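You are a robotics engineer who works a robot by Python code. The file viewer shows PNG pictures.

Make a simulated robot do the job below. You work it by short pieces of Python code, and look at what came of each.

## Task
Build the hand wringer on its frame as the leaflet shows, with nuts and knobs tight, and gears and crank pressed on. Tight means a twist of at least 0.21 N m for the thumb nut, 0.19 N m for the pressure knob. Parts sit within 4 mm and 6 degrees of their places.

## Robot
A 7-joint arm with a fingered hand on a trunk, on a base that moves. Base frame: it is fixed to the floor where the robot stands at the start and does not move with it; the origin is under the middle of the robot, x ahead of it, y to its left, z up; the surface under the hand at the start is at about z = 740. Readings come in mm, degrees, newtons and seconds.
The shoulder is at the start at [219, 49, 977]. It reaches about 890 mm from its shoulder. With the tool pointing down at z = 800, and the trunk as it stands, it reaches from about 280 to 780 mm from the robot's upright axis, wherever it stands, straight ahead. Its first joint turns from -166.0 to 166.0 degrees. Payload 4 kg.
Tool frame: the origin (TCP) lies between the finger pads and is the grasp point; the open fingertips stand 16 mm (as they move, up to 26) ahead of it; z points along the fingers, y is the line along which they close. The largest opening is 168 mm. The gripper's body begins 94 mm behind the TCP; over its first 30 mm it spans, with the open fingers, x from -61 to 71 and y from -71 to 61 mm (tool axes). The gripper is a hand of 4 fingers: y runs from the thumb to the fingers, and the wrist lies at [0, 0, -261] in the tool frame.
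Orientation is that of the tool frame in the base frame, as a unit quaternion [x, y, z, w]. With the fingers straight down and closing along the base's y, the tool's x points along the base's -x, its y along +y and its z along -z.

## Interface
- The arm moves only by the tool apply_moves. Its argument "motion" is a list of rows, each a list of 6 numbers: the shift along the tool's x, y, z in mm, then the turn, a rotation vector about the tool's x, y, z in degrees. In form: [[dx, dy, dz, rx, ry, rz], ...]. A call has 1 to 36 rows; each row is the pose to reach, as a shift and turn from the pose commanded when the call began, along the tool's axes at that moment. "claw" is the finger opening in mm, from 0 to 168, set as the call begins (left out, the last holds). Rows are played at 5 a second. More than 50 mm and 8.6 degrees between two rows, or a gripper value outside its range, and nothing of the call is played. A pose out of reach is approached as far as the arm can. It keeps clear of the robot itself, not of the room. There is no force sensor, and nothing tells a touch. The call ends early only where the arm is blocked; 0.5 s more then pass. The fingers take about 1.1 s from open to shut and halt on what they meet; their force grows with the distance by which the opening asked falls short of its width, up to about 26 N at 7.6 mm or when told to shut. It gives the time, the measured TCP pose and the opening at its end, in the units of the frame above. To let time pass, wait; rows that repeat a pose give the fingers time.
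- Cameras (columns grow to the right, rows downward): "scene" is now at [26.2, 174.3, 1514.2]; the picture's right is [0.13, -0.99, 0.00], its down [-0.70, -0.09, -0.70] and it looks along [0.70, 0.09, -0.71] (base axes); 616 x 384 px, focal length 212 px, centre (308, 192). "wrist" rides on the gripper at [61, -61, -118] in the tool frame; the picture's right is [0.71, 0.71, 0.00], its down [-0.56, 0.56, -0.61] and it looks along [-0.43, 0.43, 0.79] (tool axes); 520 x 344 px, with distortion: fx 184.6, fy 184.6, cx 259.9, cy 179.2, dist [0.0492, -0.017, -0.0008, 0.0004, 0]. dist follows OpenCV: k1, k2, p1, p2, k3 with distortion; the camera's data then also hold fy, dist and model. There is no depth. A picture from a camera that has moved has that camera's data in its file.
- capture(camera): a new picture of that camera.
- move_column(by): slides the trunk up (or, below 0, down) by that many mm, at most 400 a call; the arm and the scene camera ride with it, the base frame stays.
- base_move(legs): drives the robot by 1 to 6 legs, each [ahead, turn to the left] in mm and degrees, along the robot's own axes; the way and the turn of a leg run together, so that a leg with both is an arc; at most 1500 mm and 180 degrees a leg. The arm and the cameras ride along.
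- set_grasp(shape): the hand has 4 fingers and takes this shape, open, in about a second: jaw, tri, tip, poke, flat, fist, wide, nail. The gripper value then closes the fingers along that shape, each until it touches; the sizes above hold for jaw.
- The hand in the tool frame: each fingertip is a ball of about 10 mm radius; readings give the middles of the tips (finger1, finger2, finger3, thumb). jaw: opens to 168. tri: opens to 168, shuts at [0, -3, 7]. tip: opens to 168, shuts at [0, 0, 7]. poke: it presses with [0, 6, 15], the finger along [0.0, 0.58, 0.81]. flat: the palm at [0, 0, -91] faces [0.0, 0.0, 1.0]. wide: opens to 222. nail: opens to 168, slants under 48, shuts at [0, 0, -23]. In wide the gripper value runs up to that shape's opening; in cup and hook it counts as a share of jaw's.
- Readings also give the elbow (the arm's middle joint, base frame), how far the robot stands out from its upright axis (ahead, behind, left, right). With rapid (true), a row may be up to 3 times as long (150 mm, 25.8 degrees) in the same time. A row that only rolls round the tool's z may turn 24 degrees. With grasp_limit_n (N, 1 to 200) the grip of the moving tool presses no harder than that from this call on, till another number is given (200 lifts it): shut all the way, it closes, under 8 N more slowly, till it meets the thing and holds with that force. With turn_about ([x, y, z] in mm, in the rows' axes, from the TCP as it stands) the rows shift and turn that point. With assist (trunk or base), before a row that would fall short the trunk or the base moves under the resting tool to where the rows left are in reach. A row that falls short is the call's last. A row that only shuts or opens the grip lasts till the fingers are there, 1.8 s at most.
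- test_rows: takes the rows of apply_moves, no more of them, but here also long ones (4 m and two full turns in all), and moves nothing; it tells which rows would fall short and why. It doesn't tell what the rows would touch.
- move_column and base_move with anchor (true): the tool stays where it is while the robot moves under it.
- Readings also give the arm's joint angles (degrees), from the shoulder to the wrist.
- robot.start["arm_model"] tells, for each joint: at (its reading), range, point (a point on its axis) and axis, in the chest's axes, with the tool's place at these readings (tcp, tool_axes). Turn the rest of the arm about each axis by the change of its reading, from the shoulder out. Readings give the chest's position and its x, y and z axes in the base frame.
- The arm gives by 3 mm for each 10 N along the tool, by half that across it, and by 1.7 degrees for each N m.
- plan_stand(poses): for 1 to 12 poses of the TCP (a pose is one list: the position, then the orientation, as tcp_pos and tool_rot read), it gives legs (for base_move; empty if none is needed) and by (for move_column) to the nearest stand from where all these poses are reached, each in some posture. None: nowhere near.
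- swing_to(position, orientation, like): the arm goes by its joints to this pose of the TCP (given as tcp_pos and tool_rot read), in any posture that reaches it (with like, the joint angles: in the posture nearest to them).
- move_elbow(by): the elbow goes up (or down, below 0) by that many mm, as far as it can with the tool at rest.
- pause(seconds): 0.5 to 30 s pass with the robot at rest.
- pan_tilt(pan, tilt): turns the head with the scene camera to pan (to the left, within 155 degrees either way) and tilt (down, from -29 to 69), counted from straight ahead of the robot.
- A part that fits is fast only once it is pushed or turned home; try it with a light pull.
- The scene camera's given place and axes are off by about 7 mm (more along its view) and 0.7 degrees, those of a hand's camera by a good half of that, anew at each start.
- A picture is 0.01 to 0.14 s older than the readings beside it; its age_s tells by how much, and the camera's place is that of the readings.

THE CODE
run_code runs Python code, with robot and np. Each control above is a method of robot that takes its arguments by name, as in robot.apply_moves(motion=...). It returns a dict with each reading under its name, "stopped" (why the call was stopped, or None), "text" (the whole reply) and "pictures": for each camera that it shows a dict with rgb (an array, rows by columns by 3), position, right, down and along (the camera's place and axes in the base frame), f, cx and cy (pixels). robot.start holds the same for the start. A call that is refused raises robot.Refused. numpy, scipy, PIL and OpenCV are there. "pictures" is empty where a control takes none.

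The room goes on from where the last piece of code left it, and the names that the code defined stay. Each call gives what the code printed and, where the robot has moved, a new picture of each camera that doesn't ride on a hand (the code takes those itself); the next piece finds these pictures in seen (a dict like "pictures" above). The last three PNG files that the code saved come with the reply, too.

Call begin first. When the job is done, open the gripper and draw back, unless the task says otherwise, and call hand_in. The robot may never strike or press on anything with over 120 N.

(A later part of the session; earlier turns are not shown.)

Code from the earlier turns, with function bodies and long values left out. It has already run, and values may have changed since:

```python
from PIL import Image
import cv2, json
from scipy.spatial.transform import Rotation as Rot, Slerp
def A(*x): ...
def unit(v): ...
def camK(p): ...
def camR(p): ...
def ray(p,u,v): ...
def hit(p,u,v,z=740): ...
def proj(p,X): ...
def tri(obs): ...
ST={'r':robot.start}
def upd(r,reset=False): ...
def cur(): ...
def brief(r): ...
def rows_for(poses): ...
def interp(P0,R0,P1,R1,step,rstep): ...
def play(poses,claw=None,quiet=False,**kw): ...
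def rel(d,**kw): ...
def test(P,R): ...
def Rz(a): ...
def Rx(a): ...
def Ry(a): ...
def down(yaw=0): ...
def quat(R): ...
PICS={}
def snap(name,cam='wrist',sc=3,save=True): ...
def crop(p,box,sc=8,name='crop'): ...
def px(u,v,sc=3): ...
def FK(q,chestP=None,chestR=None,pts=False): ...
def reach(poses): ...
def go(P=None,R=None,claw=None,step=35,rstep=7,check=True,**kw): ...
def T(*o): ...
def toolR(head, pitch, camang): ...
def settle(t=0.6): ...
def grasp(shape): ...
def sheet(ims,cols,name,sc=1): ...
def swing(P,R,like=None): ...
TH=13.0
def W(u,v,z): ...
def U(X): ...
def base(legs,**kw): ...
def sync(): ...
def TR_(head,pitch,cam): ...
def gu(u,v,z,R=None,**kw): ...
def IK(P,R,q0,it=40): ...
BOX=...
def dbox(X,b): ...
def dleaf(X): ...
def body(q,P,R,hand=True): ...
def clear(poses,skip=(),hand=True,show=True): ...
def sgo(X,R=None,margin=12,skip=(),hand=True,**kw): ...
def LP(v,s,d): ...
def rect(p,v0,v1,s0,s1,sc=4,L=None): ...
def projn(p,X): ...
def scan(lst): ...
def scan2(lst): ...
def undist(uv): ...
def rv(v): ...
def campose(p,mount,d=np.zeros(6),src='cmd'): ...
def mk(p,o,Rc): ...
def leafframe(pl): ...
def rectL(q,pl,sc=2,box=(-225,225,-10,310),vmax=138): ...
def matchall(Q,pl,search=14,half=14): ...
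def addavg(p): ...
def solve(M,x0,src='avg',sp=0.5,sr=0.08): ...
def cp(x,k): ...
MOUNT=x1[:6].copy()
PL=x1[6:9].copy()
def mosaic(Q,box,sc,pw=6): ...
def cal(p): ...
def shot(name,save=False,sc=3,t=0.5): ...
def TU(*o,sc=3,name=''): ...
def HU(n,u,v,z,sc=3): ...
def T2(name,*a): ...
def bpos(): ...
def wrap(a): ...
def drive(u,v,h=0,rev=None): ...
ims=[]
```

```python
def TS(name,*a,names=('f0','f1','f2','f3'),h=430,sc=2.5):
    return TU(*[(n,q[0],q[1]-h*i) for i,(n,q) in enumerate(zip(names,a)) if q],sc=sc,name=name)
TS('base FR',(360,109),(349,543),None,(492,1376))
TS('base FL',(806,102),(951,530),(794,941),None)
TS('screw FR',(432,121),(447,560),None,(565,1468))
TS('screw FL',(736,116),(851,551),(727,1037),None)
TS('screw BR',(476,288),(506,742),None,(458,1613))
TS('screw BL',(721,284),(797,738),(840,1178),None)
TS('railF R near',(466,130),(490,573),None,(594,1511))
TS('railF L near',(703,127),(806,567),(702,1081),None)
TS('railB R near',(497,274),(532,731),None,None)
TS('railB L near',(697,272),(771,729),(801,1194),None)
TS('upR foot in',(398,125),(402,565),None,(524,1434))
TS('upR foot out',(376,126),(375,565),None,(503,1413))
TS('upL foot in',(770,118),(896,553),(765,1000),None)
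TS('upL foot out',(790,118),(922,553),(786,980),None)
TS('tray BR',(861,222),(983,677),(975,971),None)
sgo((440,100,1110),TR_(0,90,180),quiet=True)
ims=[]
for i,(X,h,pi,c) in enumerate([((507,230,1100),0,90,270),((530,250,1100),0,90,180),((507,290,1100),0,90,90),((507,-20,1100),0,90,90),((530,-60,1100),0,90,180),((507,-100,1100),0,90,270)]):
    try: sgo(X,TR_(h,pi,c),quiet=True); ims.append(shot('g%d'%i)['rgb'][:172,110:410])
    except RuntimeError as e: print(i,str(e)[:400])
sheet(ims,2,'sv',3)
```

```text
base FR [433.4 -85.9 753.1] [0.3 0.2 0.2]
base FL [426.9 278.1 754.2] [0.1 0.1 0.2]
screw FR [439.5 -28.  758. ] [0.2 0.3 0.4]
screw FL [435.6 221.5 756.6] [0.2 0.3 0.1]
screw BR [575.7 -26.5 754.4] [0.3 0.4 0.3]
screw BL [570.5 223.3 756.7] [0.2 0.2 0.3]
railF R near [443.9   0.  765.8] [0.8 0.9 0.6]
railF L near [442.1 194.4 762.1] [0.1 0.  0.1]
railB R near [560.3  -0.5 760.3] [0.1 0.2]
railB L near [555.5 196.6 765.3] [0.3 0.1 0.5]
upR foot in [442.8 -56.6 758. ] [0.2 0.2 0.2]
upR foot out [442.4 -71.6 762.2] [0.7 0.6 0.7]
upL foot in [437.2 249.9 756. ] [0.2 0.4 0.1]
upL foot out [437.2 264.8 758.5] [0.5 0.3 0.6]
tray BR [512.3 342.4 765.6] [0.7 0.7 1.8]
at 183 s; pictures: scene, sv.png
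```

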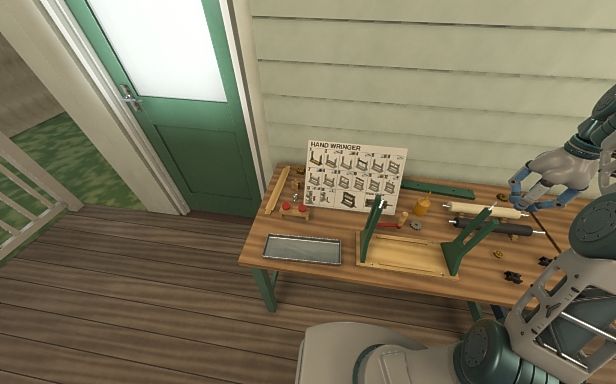

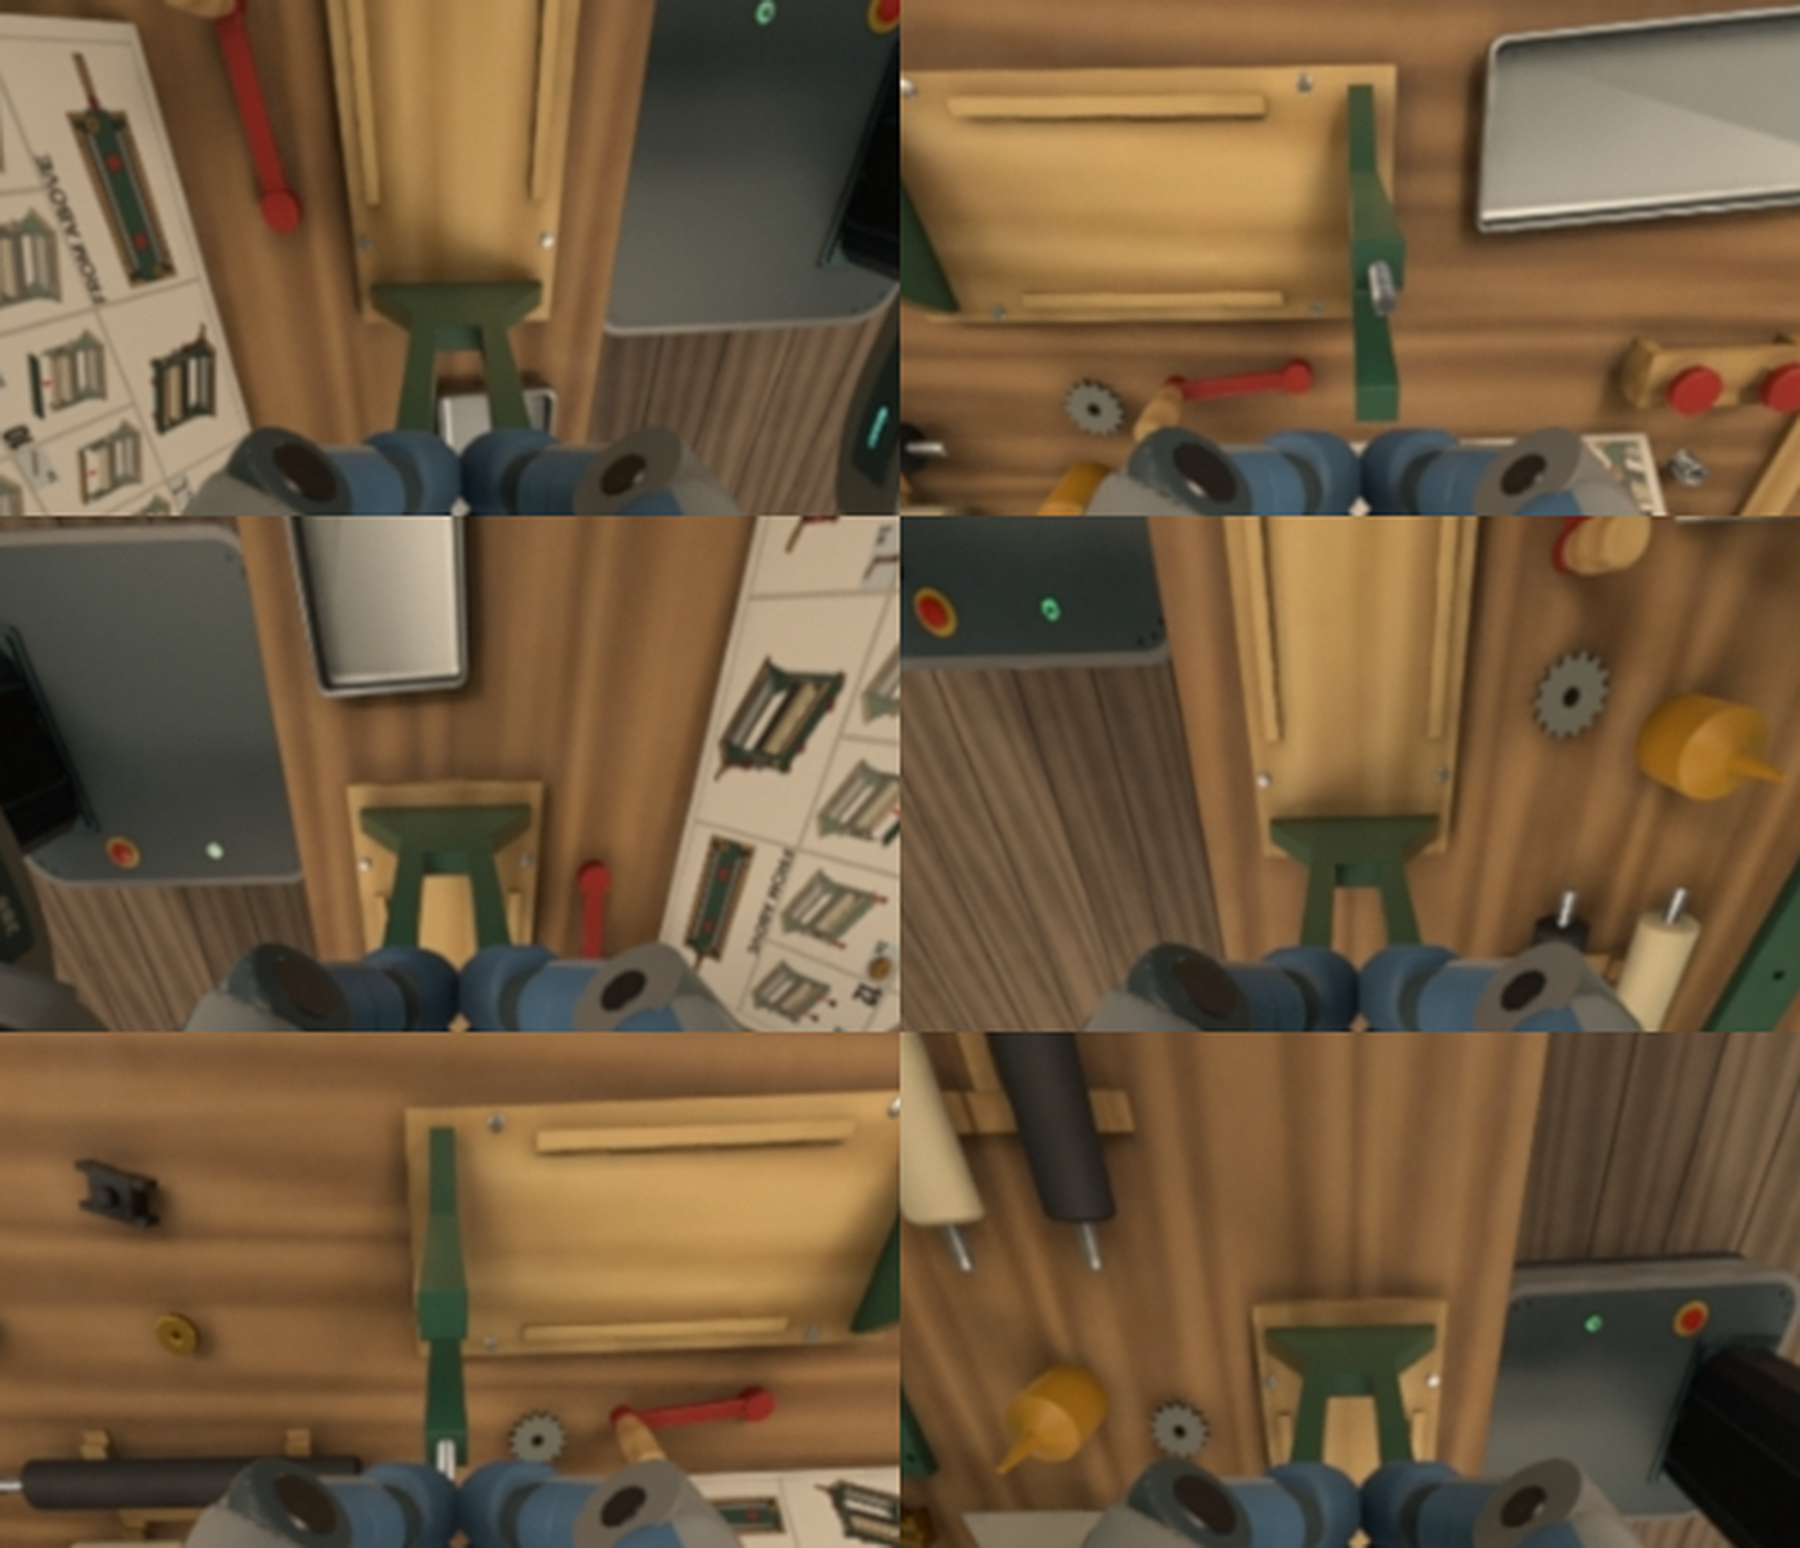

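```python
TH=14.0
BOX={'upL':((468,238,740),(548,260,1070)),'upR':((468,-82,740),(548,-62,1070)),'table':((387,-1500,700),(1000,718,740)),'wall':((1005,-2000,0),(1300,2000,2500)),
     'oil':((715,-48,740),(770,5,880)),'crankh':((640,35,740),(680,80,850)),'knobs':((600,470,740),(658,612,812))}
LO_=U(Rz(13)@A(698+PL[0],320,745)); print(LO_)
def dleaf(X):
    R=Rz(0.7); o=LO_; Y=(X-o)@R
    Y=np.stack([Y@A(.5,0,.866),Y[...,1],Y@A(-.866,0,.5)],-1); return dbox(Y,((-5,-212,-5),(300,212,0)))
def claw(c,n=2,**kw):
    r=play([(ST['P'],ST['R'])]*n,claw=c,quiet=True,**kw); return r
def plane_img(p,o,e1,e2,r1,r2,sc,grid=10,lines=(),gain=1.0,title=None):
    # picture of the plane o+a*e1+b*e2 (table frame); a runs r1[0]->r1[1] to the right, b runs r2[0]->r2[1] downward
    if isinstance(p,str): title=title or p; p=PICS[p]
    s1=np.sign(r1[1]-r1[0]);s2=np.sign(r2[1]-r2[0])
    a,b=np.meshgrid(np.arange(r1[0],r1[1],s1/sc),np.arange(r2[0],r2[1],s2/sc))
    X=(A(o)+a[...,None]*A(e1)+b[...,None]*A(e2))@Rz(TH).T; uv=projn(p,X).astype(np.float32)
    im=cv2.remap(p['rgb'],uv[...,0],uv[...,1],cv2.INTER_CUBIC)
    if gain!=1: im=(255*(im/255.)**(1/gain)).astype(np.uint8)
    ov=im.copy()
    if grid:
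        for g in np.arange(np.ceil(min(r1)/grid)*grid,max(r1),grid):
            x=int(round((g-r1[0])*s1*sc)); cv2.line(ov,(x,0),(x,im.shape[0]),(0,255,255),1)
        for g in np.arange(np.ceil(min(r2)/grid)*grid,max(r2),grid):
            y=int(round((g-r2[0])*s2*sc)); cv2.line(ov,(0,y),(im.shape[1],y),(0,255,255),1)
        im=cv2.addWeighted(im,.75,ov,.25,0); k=1 if grid*sc>=38 else 2
        for g in np.arange(np.ceil(min(r1)/grid/k)*grid*k,max(r1),grid*k): cv2.putText(im,'%d'%g,(int((g-r1[0])*s1*sc)-12,11),0,.38,(255,255,255),1,cv2.LINE_AA)
        for g in np.arange(np.ceil(min(r2)/grid/k)*grid*k,max(r2),grid*k): cv2.putText(im,'%d'%g,(1,int((g-r2[0])*s2*sc)+4),0,.38,(255,255,255),1,cv2.LINE_AA)
    for L in lines:
        pts=np.array([[(x-r1[0])*s1*sc,(y-r2[0])*s2*sc] for x,y in L]); cv2.polylines(im,[(pts*8).astype(np.int32)],False,(255,0,255),1,cv2.LINE_AA,3)
    if title: cv2.putText(im,title,(im.shape[1]-110,im.shape[0]-6),0,.45,(255,255,0),1,cv2.LINE_AA)
    return im
def top(p,u,v,z,hu=50,hv=50,sc=5,**kw):  # as seen by the robot: left is +v, up is +u
    return plane_img(p,(0,0,z),(0,1,0),(1,0,0),(v+hv,v-hv),(u+hu,u-hu),sc,**kw)
def side(p,v,u,z,hu=50,hz=50,sc=5,**kw): # plane v=const, u to the right, z up
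    return plane_img(p,(0,v,0),(1,0,0),(0,0,1),(u-hu,u+hu),(z+hz,z-hz),sc,**kw)
def front(p,u,v,z,hv=50,hz=50,sc=5,**kw): # plane u=const, +v to the left
    return plane_img(p,(u,0,0),(0,1,0),(0,0,1),(v+hv,v-hv),(z+hz,z-hz),sc,**kw)
claw(168)
ims=[]
for i,(X,h,pi,c) in enumerate([((507,-72,1075),0,90,270),((507,-72,1075),0,90,180),((507,-72,1075),0,90,90),((507,248,1075),0,90,90),((507,248,1075),0,90,180),((507,248,1075),0,90,270)]):
    try:
        if i in(0,3): sgo((*U(ST['P'])[:2],1110),quiet=True); sgo((X[0],X[1],1110),TR_(h,pi,c),quiet=True)
        sgo(X,TR_(h,pi,c),quiet=True); ims.append(shot('h%d'%i)['rgb'][90:250,180:340])
    except RuntimeError as e: print(i,str(e)[:400])
sgo((507,248,1110))
sheet(ims,3,'sv',3.5)
```

```text
[700.9 307.8 745. ]
t 208.2 tcp [ 430.   362.  1106.9] err [-1.9 -1.3 -3.1] rot err 0.3 grip 167.0 J [52.9, -78.4, 5.5, 80.7, 2.6, 93.6, -111.4]
at 208 s; pictures: scene, sv.png
```

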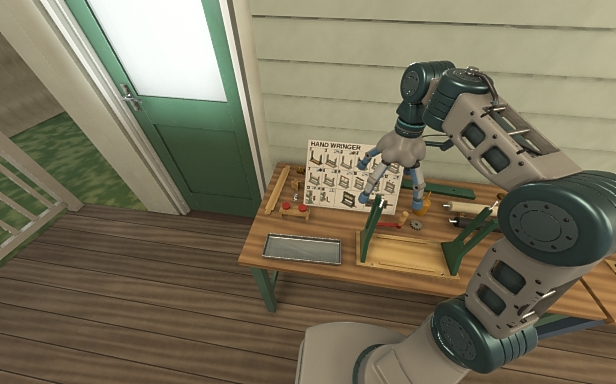

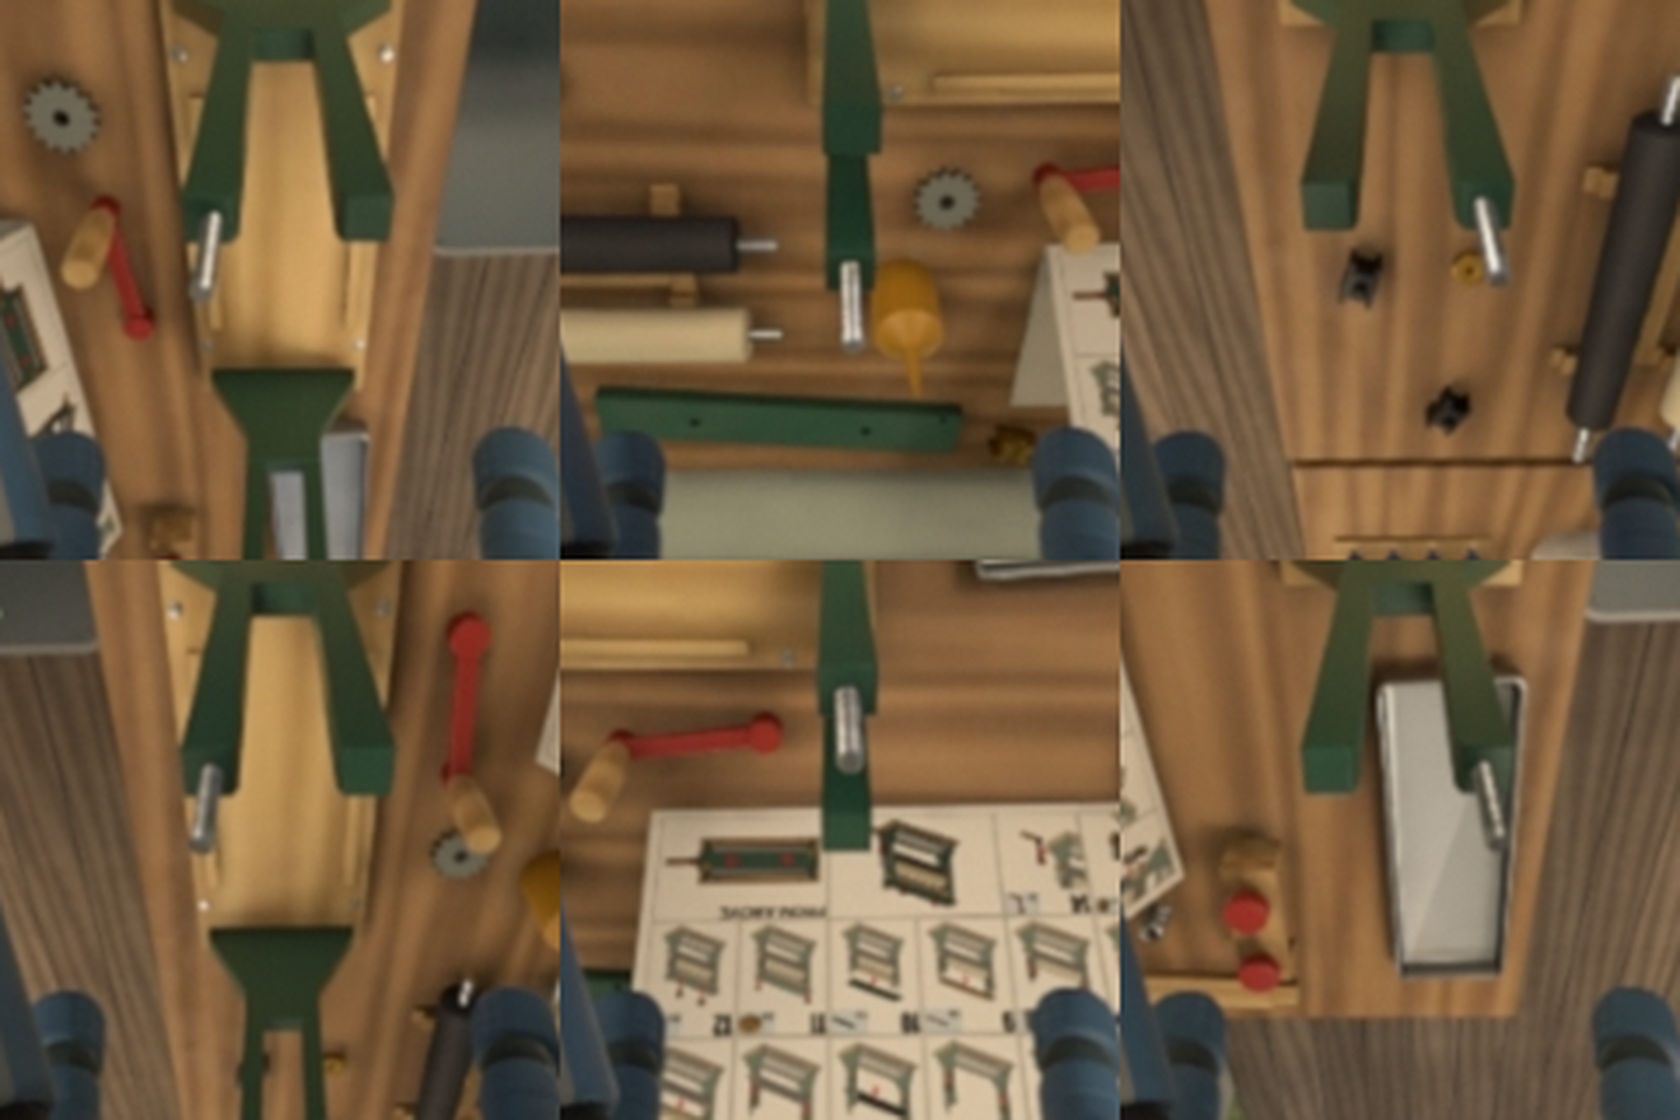

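```python
def TC(name,*a,sc=3.5,off=(180,90),cell=(560,560),cols=3,names=None):
    obs=[]
    for i,(u,v) in a:
        x,y=px(u-cell[0]*(i%cols),v-cell[1]*(i//cols),sc); obs.append((PICS[names[i]],x+off[0],y+off[1]))
    X,e=tri(obs); print(name,U(X),np.round(e,1)); return U(X)
N=['h%d'%i for i in range(6)]
TC('studR top',(0,(203,290)),(1,(853,343)),(2,(1498,273)),names=N)
TC('studR foot',(0,(214,218)),(1,(850,270)),(2,(1483,205)),names=N)
TC('studL top',(3,(202,841)),(4,(851,761)),(5,(1497,838)),names=N)
TC('studL foot',(3,(211,773)),(4,(848,696)),(5,(1484,768)),names=N)
TC('R front post back-inner(+v) corner',(0,(341,238)),(1,(881,152)),names=N)
TC('R front post back-outer corner',(1,(824,153)),(2,(1356,229)),names=N)
TC('L back post back-inner corner',(3,(393,794)),(4,(824,850)),names=N)
TC('L back post back-outer corner',(4,(871,849)),(5,(1303,792)),names=N)
ims=[side('h0',-80,507,950,60,125,3.6),side('h2',-63,507,950,60,125,3.6),side('h3',256,507,950,60,125,3.6),side('h5',240,507,950,60,125,3.6)]
sheet(ims,4,'sv')
```

```text
studR top [ 527.7  -71.  1061.9] [0.2 0.6 0.5]
studR foot [ 527.7  -71.4 1027.7] [0.4 0.6 0.5]
studL top [ 484.9  249.3 1062.4] [0.7 0.9 0.5]
studL foot [ 484.4  249.  1028.4] [0.4 0.5 0.4]
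R front post back-inner(+v) corner [ 490.4  -63.5 1026.1] [0.2 0.2]
R front post back-outer corner [ 490.8  -79.  1026.4] [0.2 0.2]
L back post back-inner corner [ 536.   241.8 1027.9] [0.4 0.4]
L back post back-outer corner [ 536.8  257.2 1026.4] [0.4 0.4]
at 208 s; pictures: sv.png
```

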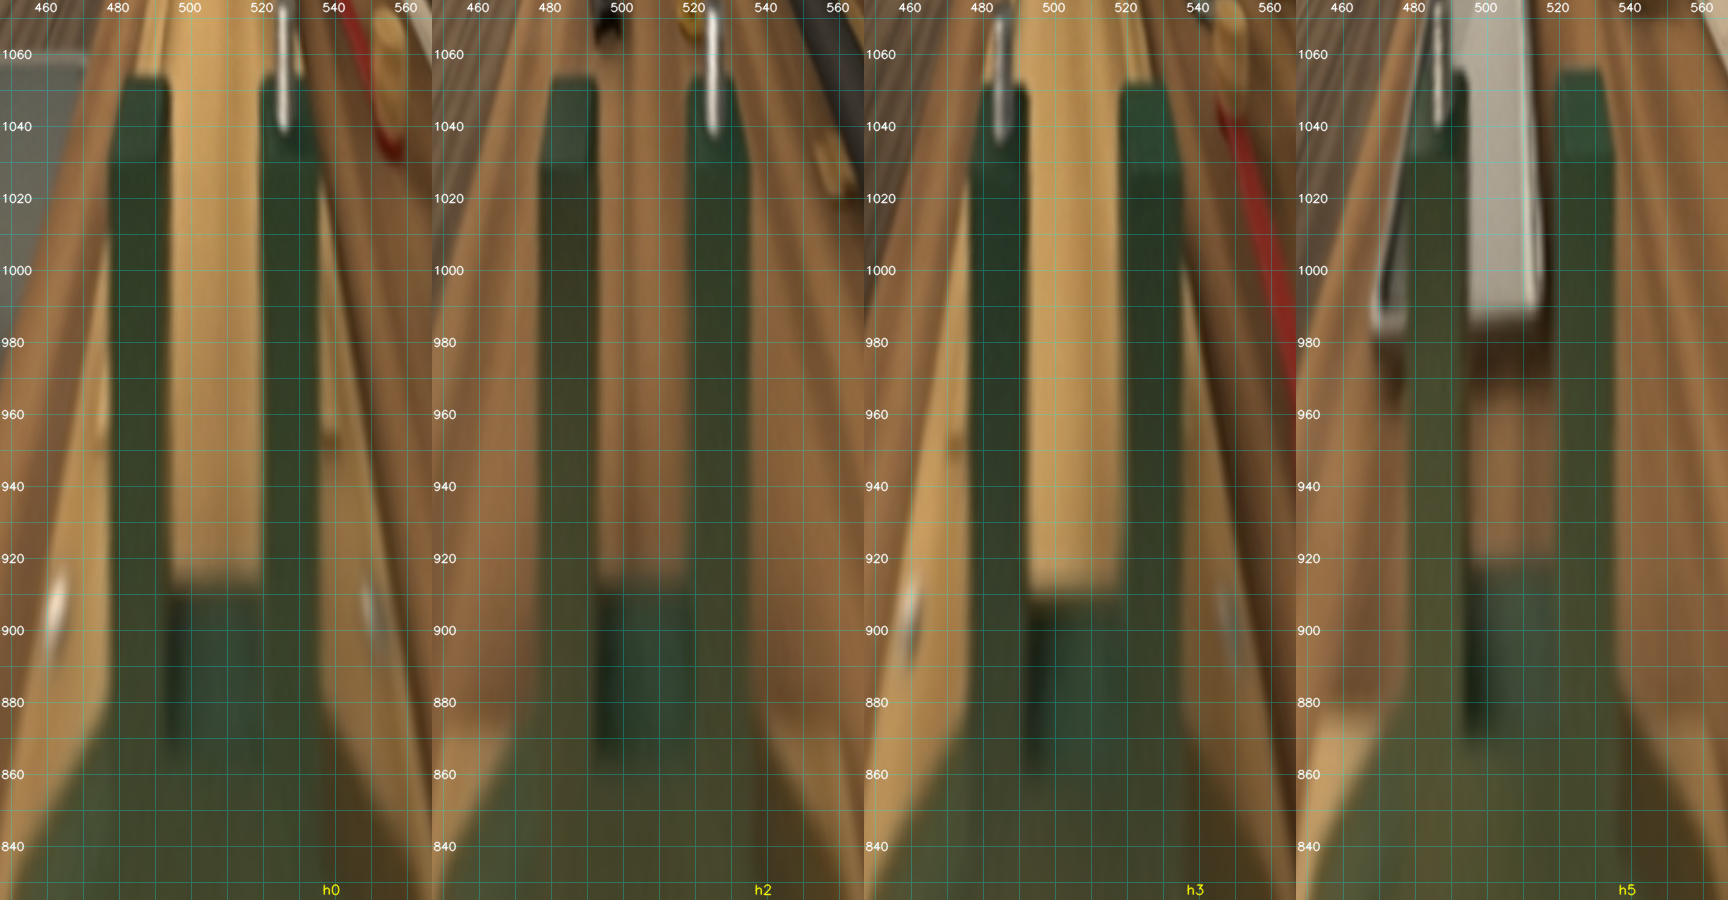

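```python
FU,FV=506.3,89.0; VL,VR=249.2,-71.2
BOX['upL']=((476,241,740),(536.5,257.5,1028));BOX['upR']=((476,-79.5,740),(536.5,-63,1028))
BOX['studL']=((481,245,1020),(489,253,1064));BOX['studR']=((524,-75,1020),(532,-67,1064))
BOX['footL']=((440,241,740),(573,257.5,830));BOX['footR']=((440,-79.5,740),(573,-63,830)); BOX['base']=((430,-95,740),(583,273,763))
claw(4)
sgo((470,470,1110),TR_(0,90,180),quiet=True)
sgo((500,470,920),TR_(0,90,180)); shot('t0')
sgo((520,540,920),TR_(0,90,200)); shot('t1')
sgo((520,400,920),TR_(0,90,160)); shot('t2')
def TR2(n,u,v,z,**k): return top(n,u,v,z,**k)
sheet([top(n,470,475,762,hu=80,hv=170,sc=3.5) for n in('t0','t1','t2')],1,'sv')
sheet([top(n,506,89,762,hu=90,hv=190,sc=3.5) for n in('f0','f1')],1,'sv2')
```

```text
t 216.1 tcp [370.8 579.  920.4] err [-0.6  2.   0.4] rot err 0.1 grip 4.2 J [32.9, -83.4, 27.4, 88.2, 0.0, 64.5, 6.3] 
t 217.7 tcp [372.7 647.6 922.7] err [-1.2 -2.2  2.7] rot err 0.3 grip 4.2 J [21.9, -75.1, 34.7, 76.3, 0.5, 69.0, -11.3] 
t 220.0 tcp [403.4 514.1 919.8] err [-4.4  0.2 -0.2] rot err 0.5 grip 4.2 J [38.6, -81.1, 22.0, 96.5, 0.3, 61.1, 18.1]
at 220 s; pictures: scene, sv.png, sv2.png
```

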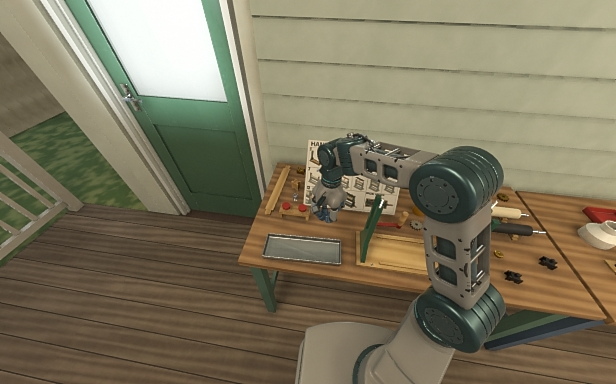

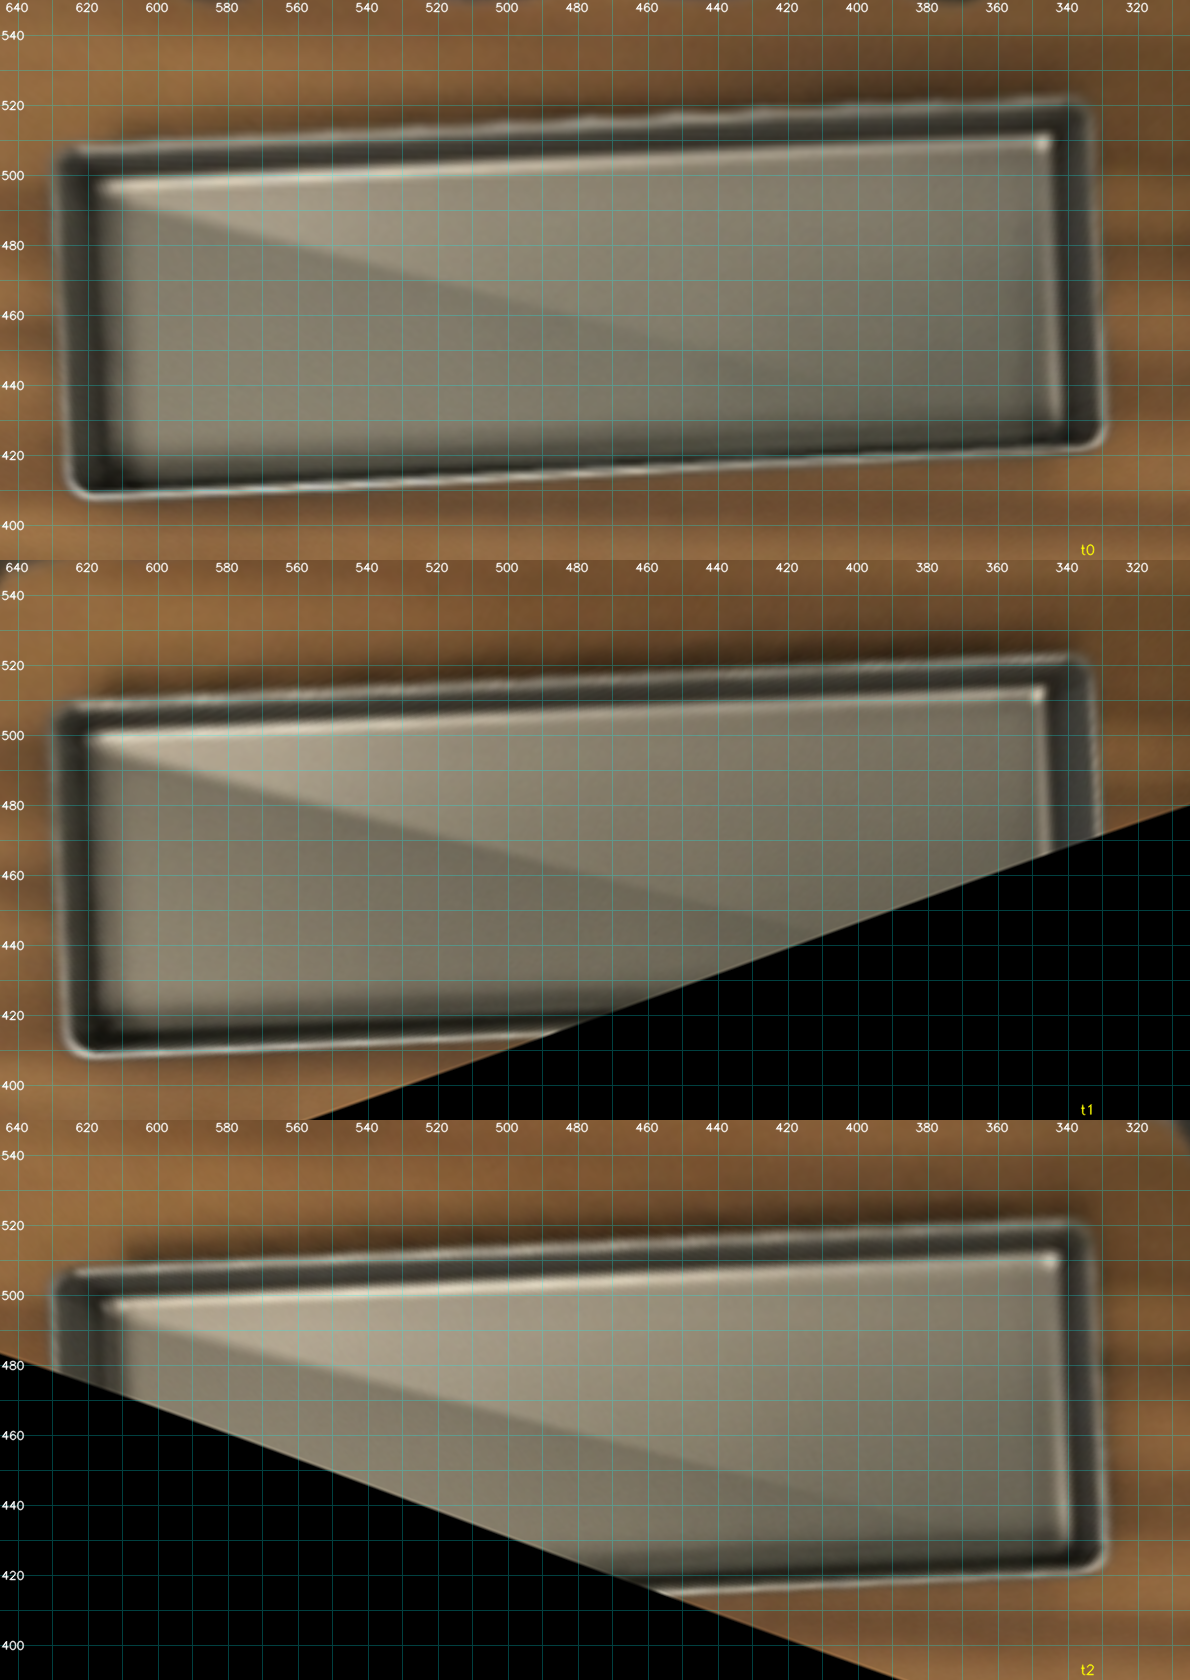

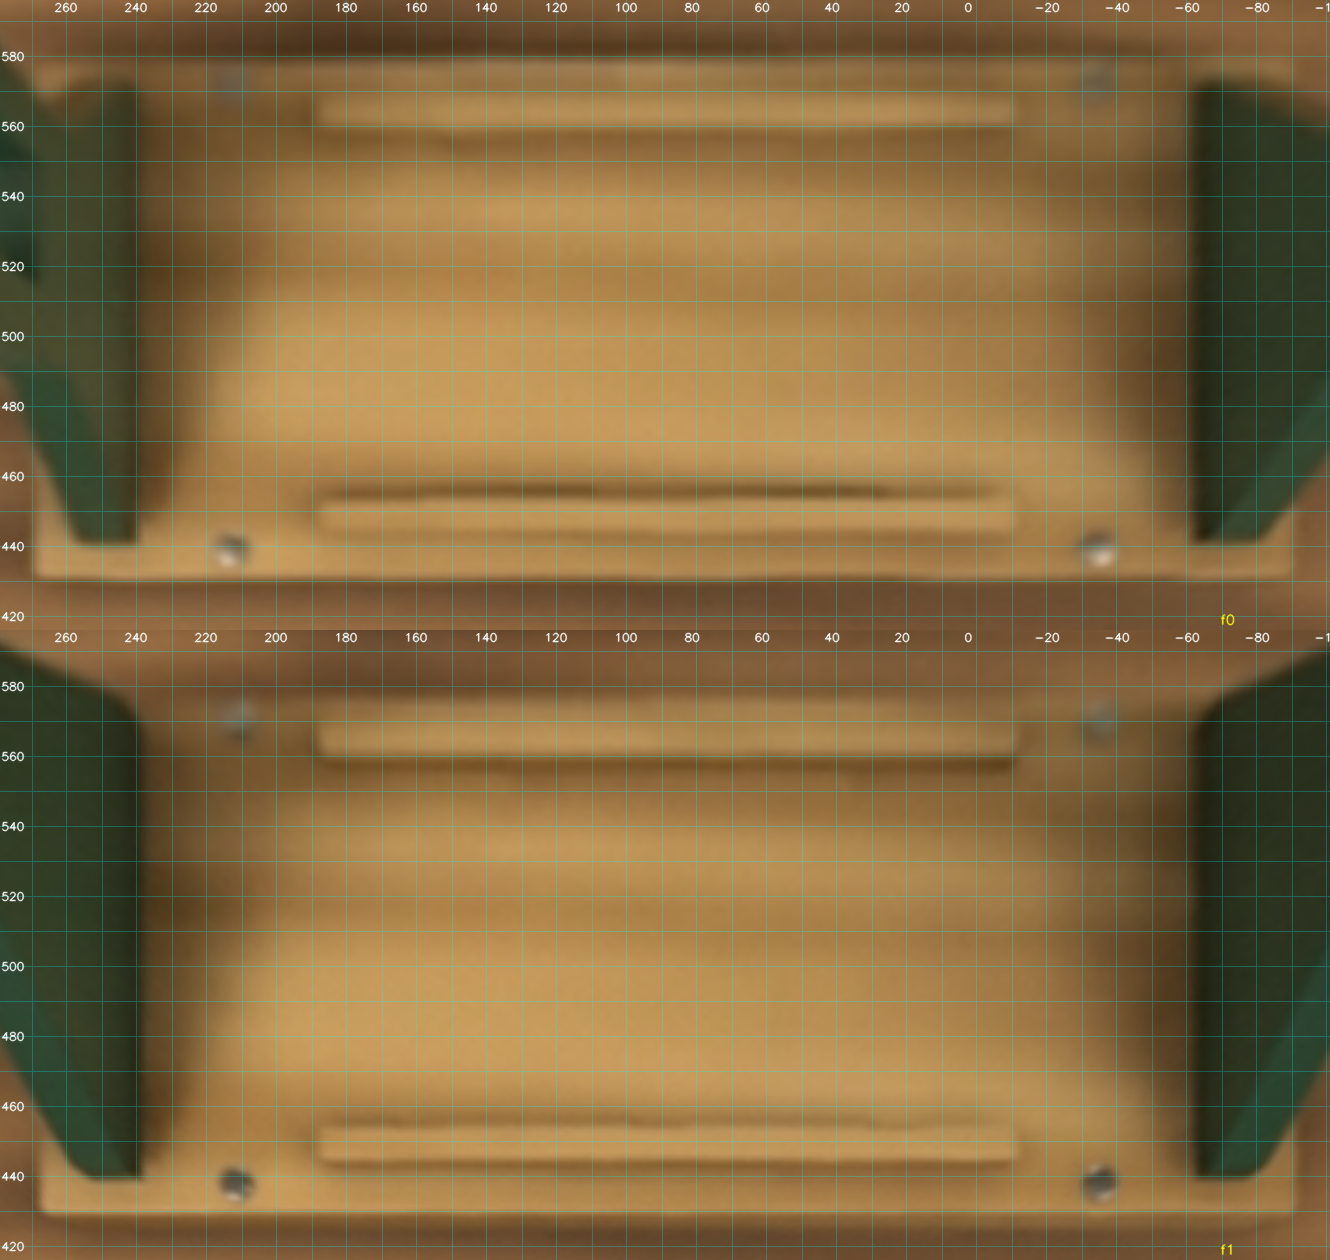

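```python
def now(skip=(),hand=True):
    P,R=cur(); return clear([(P,R)],skip,hand)
now()
sgo((470,470,1110),TR_(0,90,180),quiet=True)
def posture(j2=0):
    P,R=ST['P'],ST['R']; q=A(ST['r']['joint angles']); 
    for k in range(30):
        d=np.clip(j2-q[1],-6,6); q[1]+=d; q[0]-=d*0.7; q,e=IK(P,R,q)
    print('like',q.round(),round(e,1)); return swing(P,R,like=q)
posture(0)
sgo((565,400,900),TR_(0,90,180)); now()
sgo((565,400,775)); now()
log=[]
for z in [766,763,760,758,756,754,752,750]:
    gu(565,400,z,quiet=True); r=settle(0.5); e=cur()[0]-ST['P']; ft=np.array(r['fingertips']); print(z,'dz %.1f'%e[2],'tips z %.1f r %.1f'%(ft[:,2].mean(),np.hypot(ft[:,0],ft[:,1]).mean()),r['chest position'][2])
    if e[2]>3.5: break
gu(565,400,860)
```

```text
clear [('upL', (82, 'wrist', 0)), ('studL', (88, 'wrist', 0)), ('knobs', (129, 'tip', 0))] q [ 39. -81.  22.  97.   0.  61.  18.] ikerr 0.0
like [-32.   0.  -8.  95.  -1.  93. -12.] 0.2
t 224.9 tcp [ 342.8  569.4 1110.6] err [ 0.5 -0.3  0.6] rot err 0.3 grip 4.2 J [-31.0, -0.8, -8.0, 95.0, -1.9, 92.9, -10.7] 
t 226.7 tcp [451.  524.8 900. ] err [-0.4 -0.   0. ] rot err 0.3 grip 4.2 J [-19.2, 0.1, 11.5, 115.5, 0.1, 53.0, -25.3] 
clear [('upL', (83, 'wrist', 0)), ('knobs', (94, 'tip', 0)), ('studL', (103, 'wrist', 0))] q [-19.   0.  11. 116.  -0.  53. -25.] ikerr 0.0
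t 228.0 tcp [452.6 524.7 774.6] err [ 1.2 -0.1 -0.4] rot err 0.3 grip 4.2 J [-18.8, -0.4, 30.0, 119.5, 0.1, 30.4, -25.3] 
clear [('table', (16, 'tip', 0)), ('knobs', (24, 'fing', 0)), ('upL', (83, 'wrist', 0))] q [-19.  -0.  30. 119.   0.  31. -25.] ikerr 0.0
766 dz 1.1 tips z 7.1 r 12.4 1053.8
763 dz 0.2 tips z 7.1 r 12.4 1053.8
760 dz 0.8 tips z 7.1 r 12.4 1053.8
758 dz 1.7 tips z 7.0 r 12.2 1053.8
756 dz 2.7 tips z 7.0 r 11.8 1053.8
754 dz 4.6 tips z 7.0 r 11.8 1055.1
t 236.0 tcp [450.1 528.7 859.6] err [-1.3  3.9 -0.4] rot err 0.2 grip 4.0 J [-18.9, -1.0, 16.3, 118.4, 0.1, 45.3, -24.5]
at 236 s; pictures: scene
```

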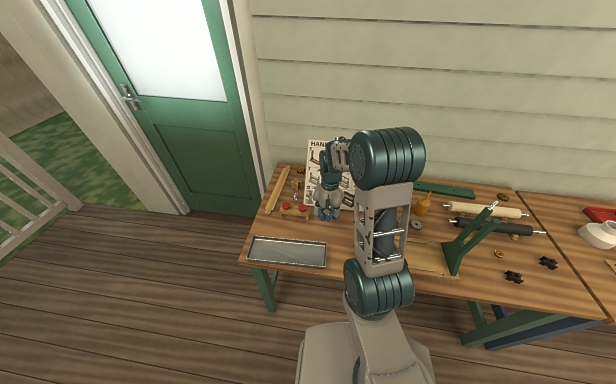

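```python
print(bpos())
sgo((500,490,920),TR_(0,90,180)); shot('t3')
Image.fromarray(top('t3',460,500,762,hu=90,hv=200,sc=3.5)).save('sv.png')
s_now=snap('s1','scene',save=False)
crop(s_now,(220,120,620,320),4,'c1')
```

```text
(np.float64(31.507168665149887), np.float64(227.22734941618668), 0.5999999999999996)
t 237.3 tcp [368.8 599.1 917.1] err [ 2.2  2.7 -2.9] rot err 0.3 grip 3.4 J [-29.4, -4.1, 6.6, 117.9, 0.3, 55.4, -11.2]
at 238 s; pictures: scene, sv.png, c1.png
```

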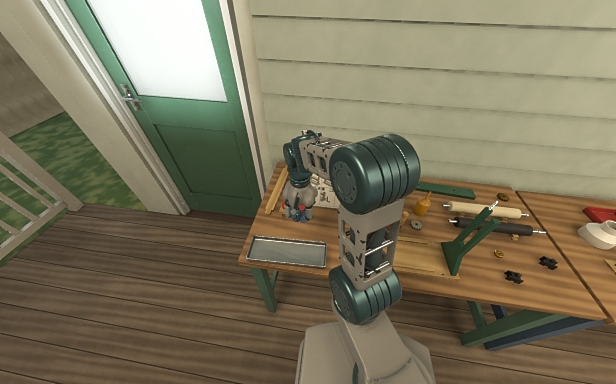

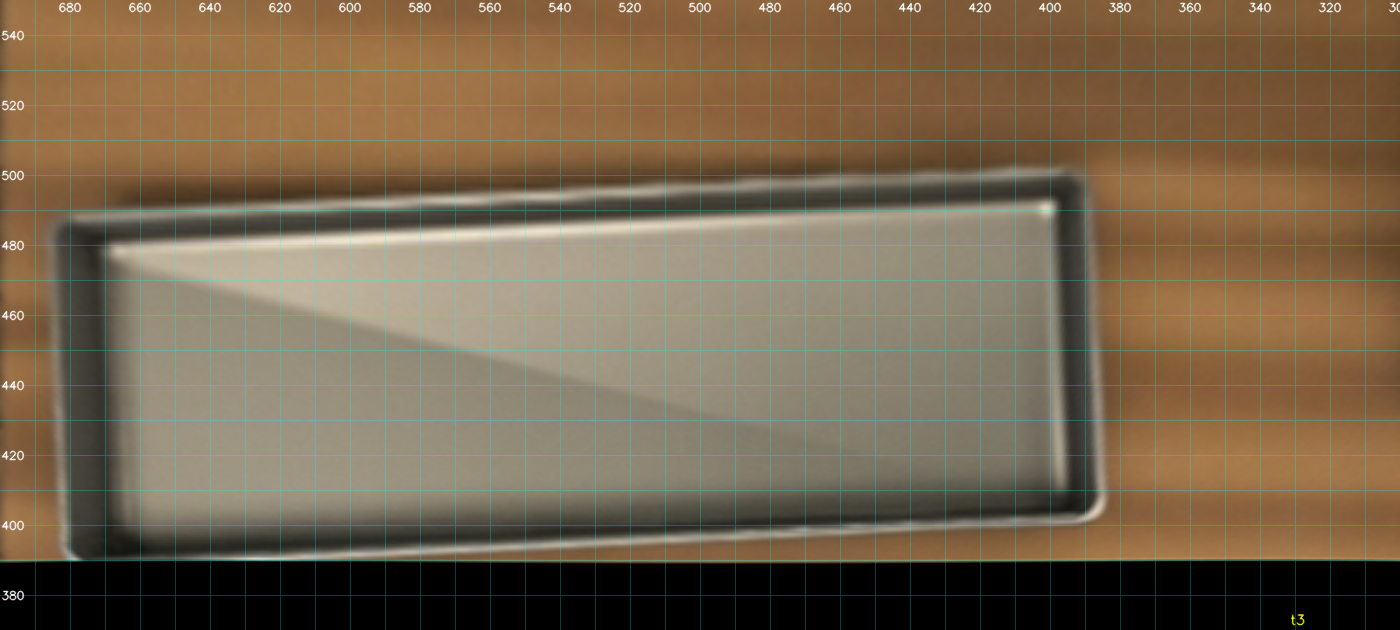

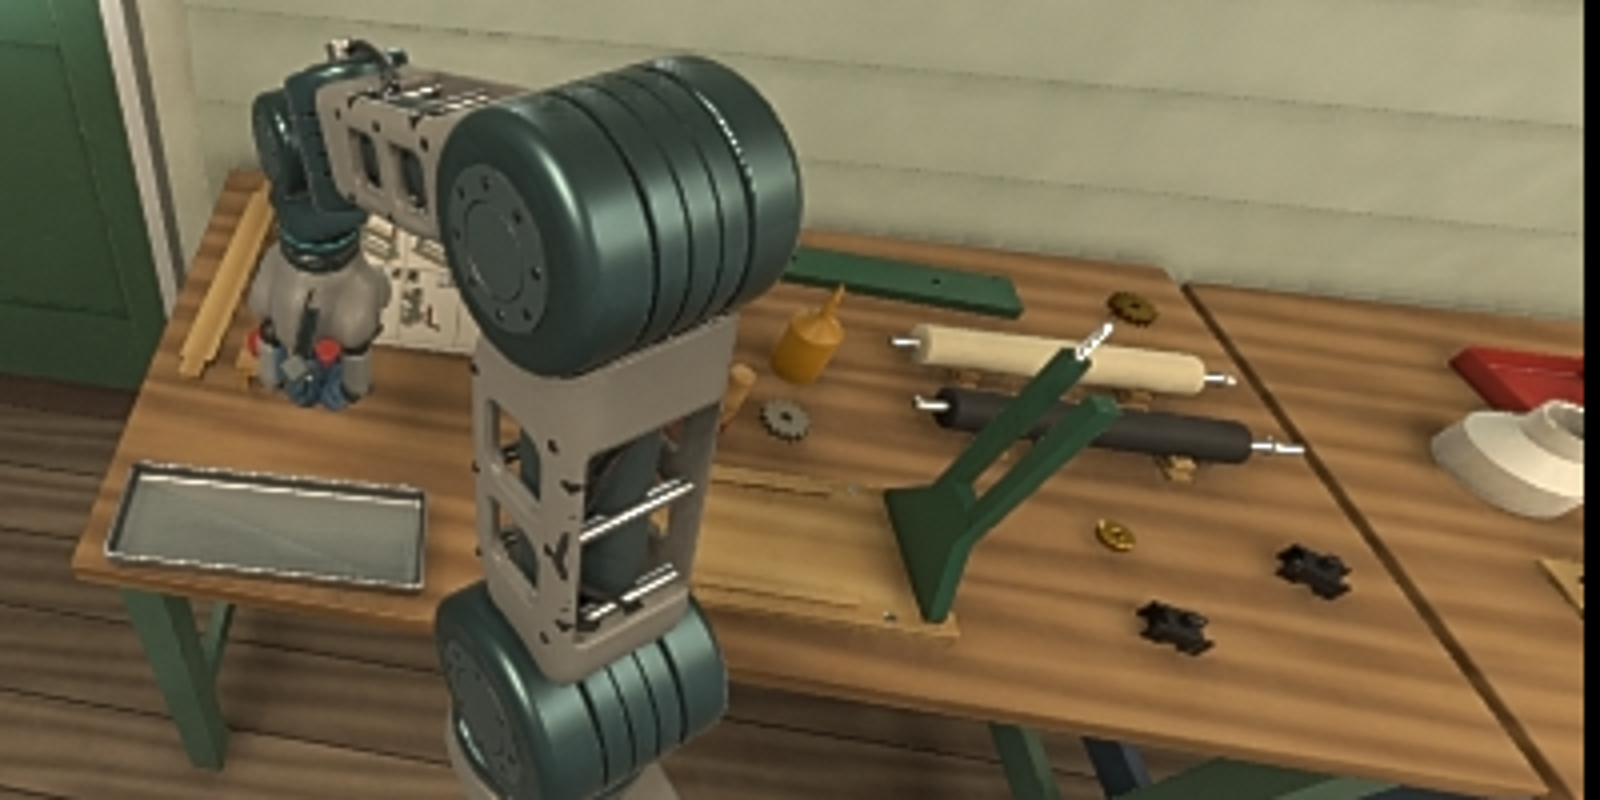

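```python
def meas(name='m'):
    p=shot(name); return p['avg']
def precise(X,R=None,tol=0.7,rtol=0.25,n=4,mask=(1,1,1),verbose=True,first=True,**kw):
    R=ST['R'] if R is None else R; P=W(*X)
    if first: go(P,R,quiet=True,**kw)
    for i in range(n):
        Pm,Rm=meas(); e=(Rz(TH)@(U(P-Pm)*A(mask))); re=Rot.from_matrix(R@Rm.T).as_rotvec()
        if (np.abs(e).max()<tol and np.degrees(np.abs(re).max())<rtol) or i==n-1: break
        go(ST['P']+e*0.8,Rot.from_rotvec(re*0.7).as_matrix()@ST['R'],quiet=True,check=False)
    if verbose: print('at',U(Pm),'err',U(Pm-P),'rot',np.degrees(-re).round(2).tolist(),'iters',i,'cmd off',U(ST['P']-P))
    return Pm,Rm
def dv(du=0,dv_=0,dz=0,**kw): return go(ST['P']+W(du,dv_,dz),**kw)
def tips():
    P,R=cur(); return np.array([U(P+R@A(f)) for f in ST['r']['fingertips']])
def wshow(name,box=None,sc=2,out=None):
    im=Image.fromarray(PICS[name]['rgb'])
    if box: im=im.crop(box)
    im.resize((int(im.width*sc),int(im.height*sc)),Image.BICUBIC).save((out or name)+'.png')
Rt=TR_(2.86,90,180)
sgo((445.5,535.2,860),Rt,claw=168)
precise((445.5,535.2,795),Rt); print(tips())
shot('t4'); wshow('t4')
Image.fromarray(top('t4',450,535,762,hu=90,hv=170,sc=3.5)).save('sv.png')
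```

```text
t 238.9 tcp [304.3 628.3 858.8] err [ 1.5  1.2 -1.2] rot err 0.3 grip 164.0 J [-37.7, -3.7, 11.0, 126.5, 0.2, 42.7, -5.5] 
at [444.5 535.2 795.4] err [-1.   0.   0.4] rot [0.15, -0.15, -0.03] iters 3 cmd off [-1.5 -0.7 -1.4]
[[374.3 596.4 787.8]
 [507.1 603.6 787.7]
 [512.6 472.1 787.7]
 [381.6 465.5 787.7]]
at 244 s; pictures: scene, t4.png, sv.png
```

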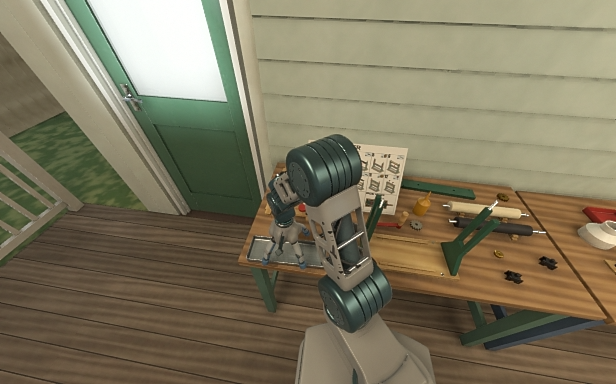

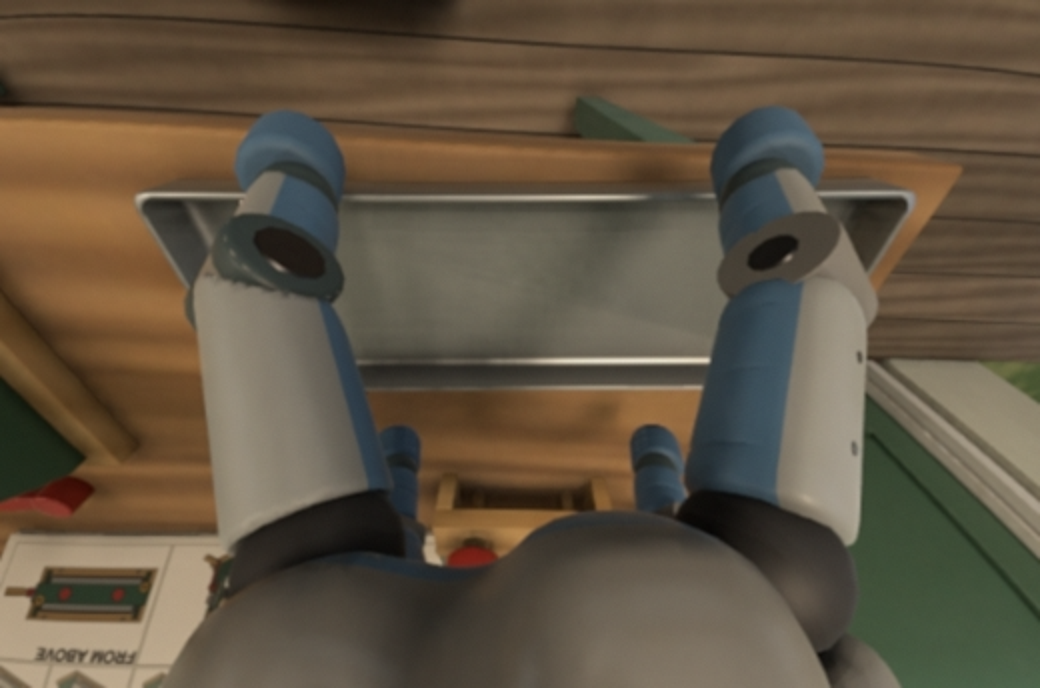

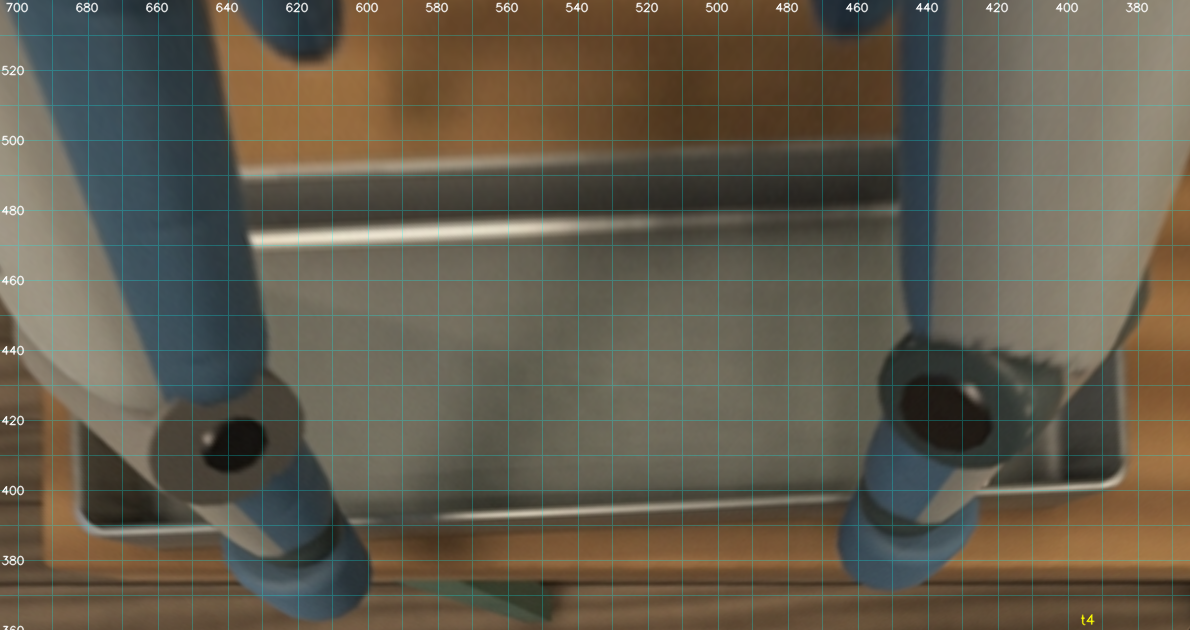

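```python
dv(0,0,-29.5,step=10)
r=claw(0,n=4,grasp_limit_n=16); print(r['grip_width'],r['fingertips']); Pm,Rm=meas('t5'); print(U(Pm))
dv(0,0,30,step=8); Pm,Rm=meas('t6'); print(U(Pm),ST['r']['grip_width'],ST['r']['fingertips'])
dz=U(PICS['t6']['avg'][0]-PICS['t5']['avg'][0])[2]
sheet([top('t5',445,535,762,hu=70,hv=170,sc=3.5),top('t6',445,535,762+dz,hu=70,hv=170,sc=3.5)],1,'sv')
```

```text
t 245.0 tcp [300.9 626.1 762.9] err [-0.6  0.1 -1.2] rot err 0.1 grip 167.7 J [-37.4, -4.2, 27.5, 128.9, 0.0, 23.5, -5.4] 
149.1 [[81.7, -0.2, 8.3], [0.1, 83.3, 7.6], [-82.3, -0.5, 6.7], [-0.5, -81.9, 7.1]]
[445.1 535.8 764.1]
t 248.6 tcp [300.6 627.4 792.6] err [-0.9  1.4 -1.5] rot err 0.1 grip 149.2 J [-37.4, -4.4, 21.4, 129.4, 0.1, 29.1, -5.3] 
[444.  534.9 794.6] 149.1 [[81.7, -0.2, 8.3], [0.1, 83.3, 7.6], [-82.3, -0.5, 6.7], [-0.5, -81.9, 7.1]]
at 249 s; pictures: scene, sv.png
```

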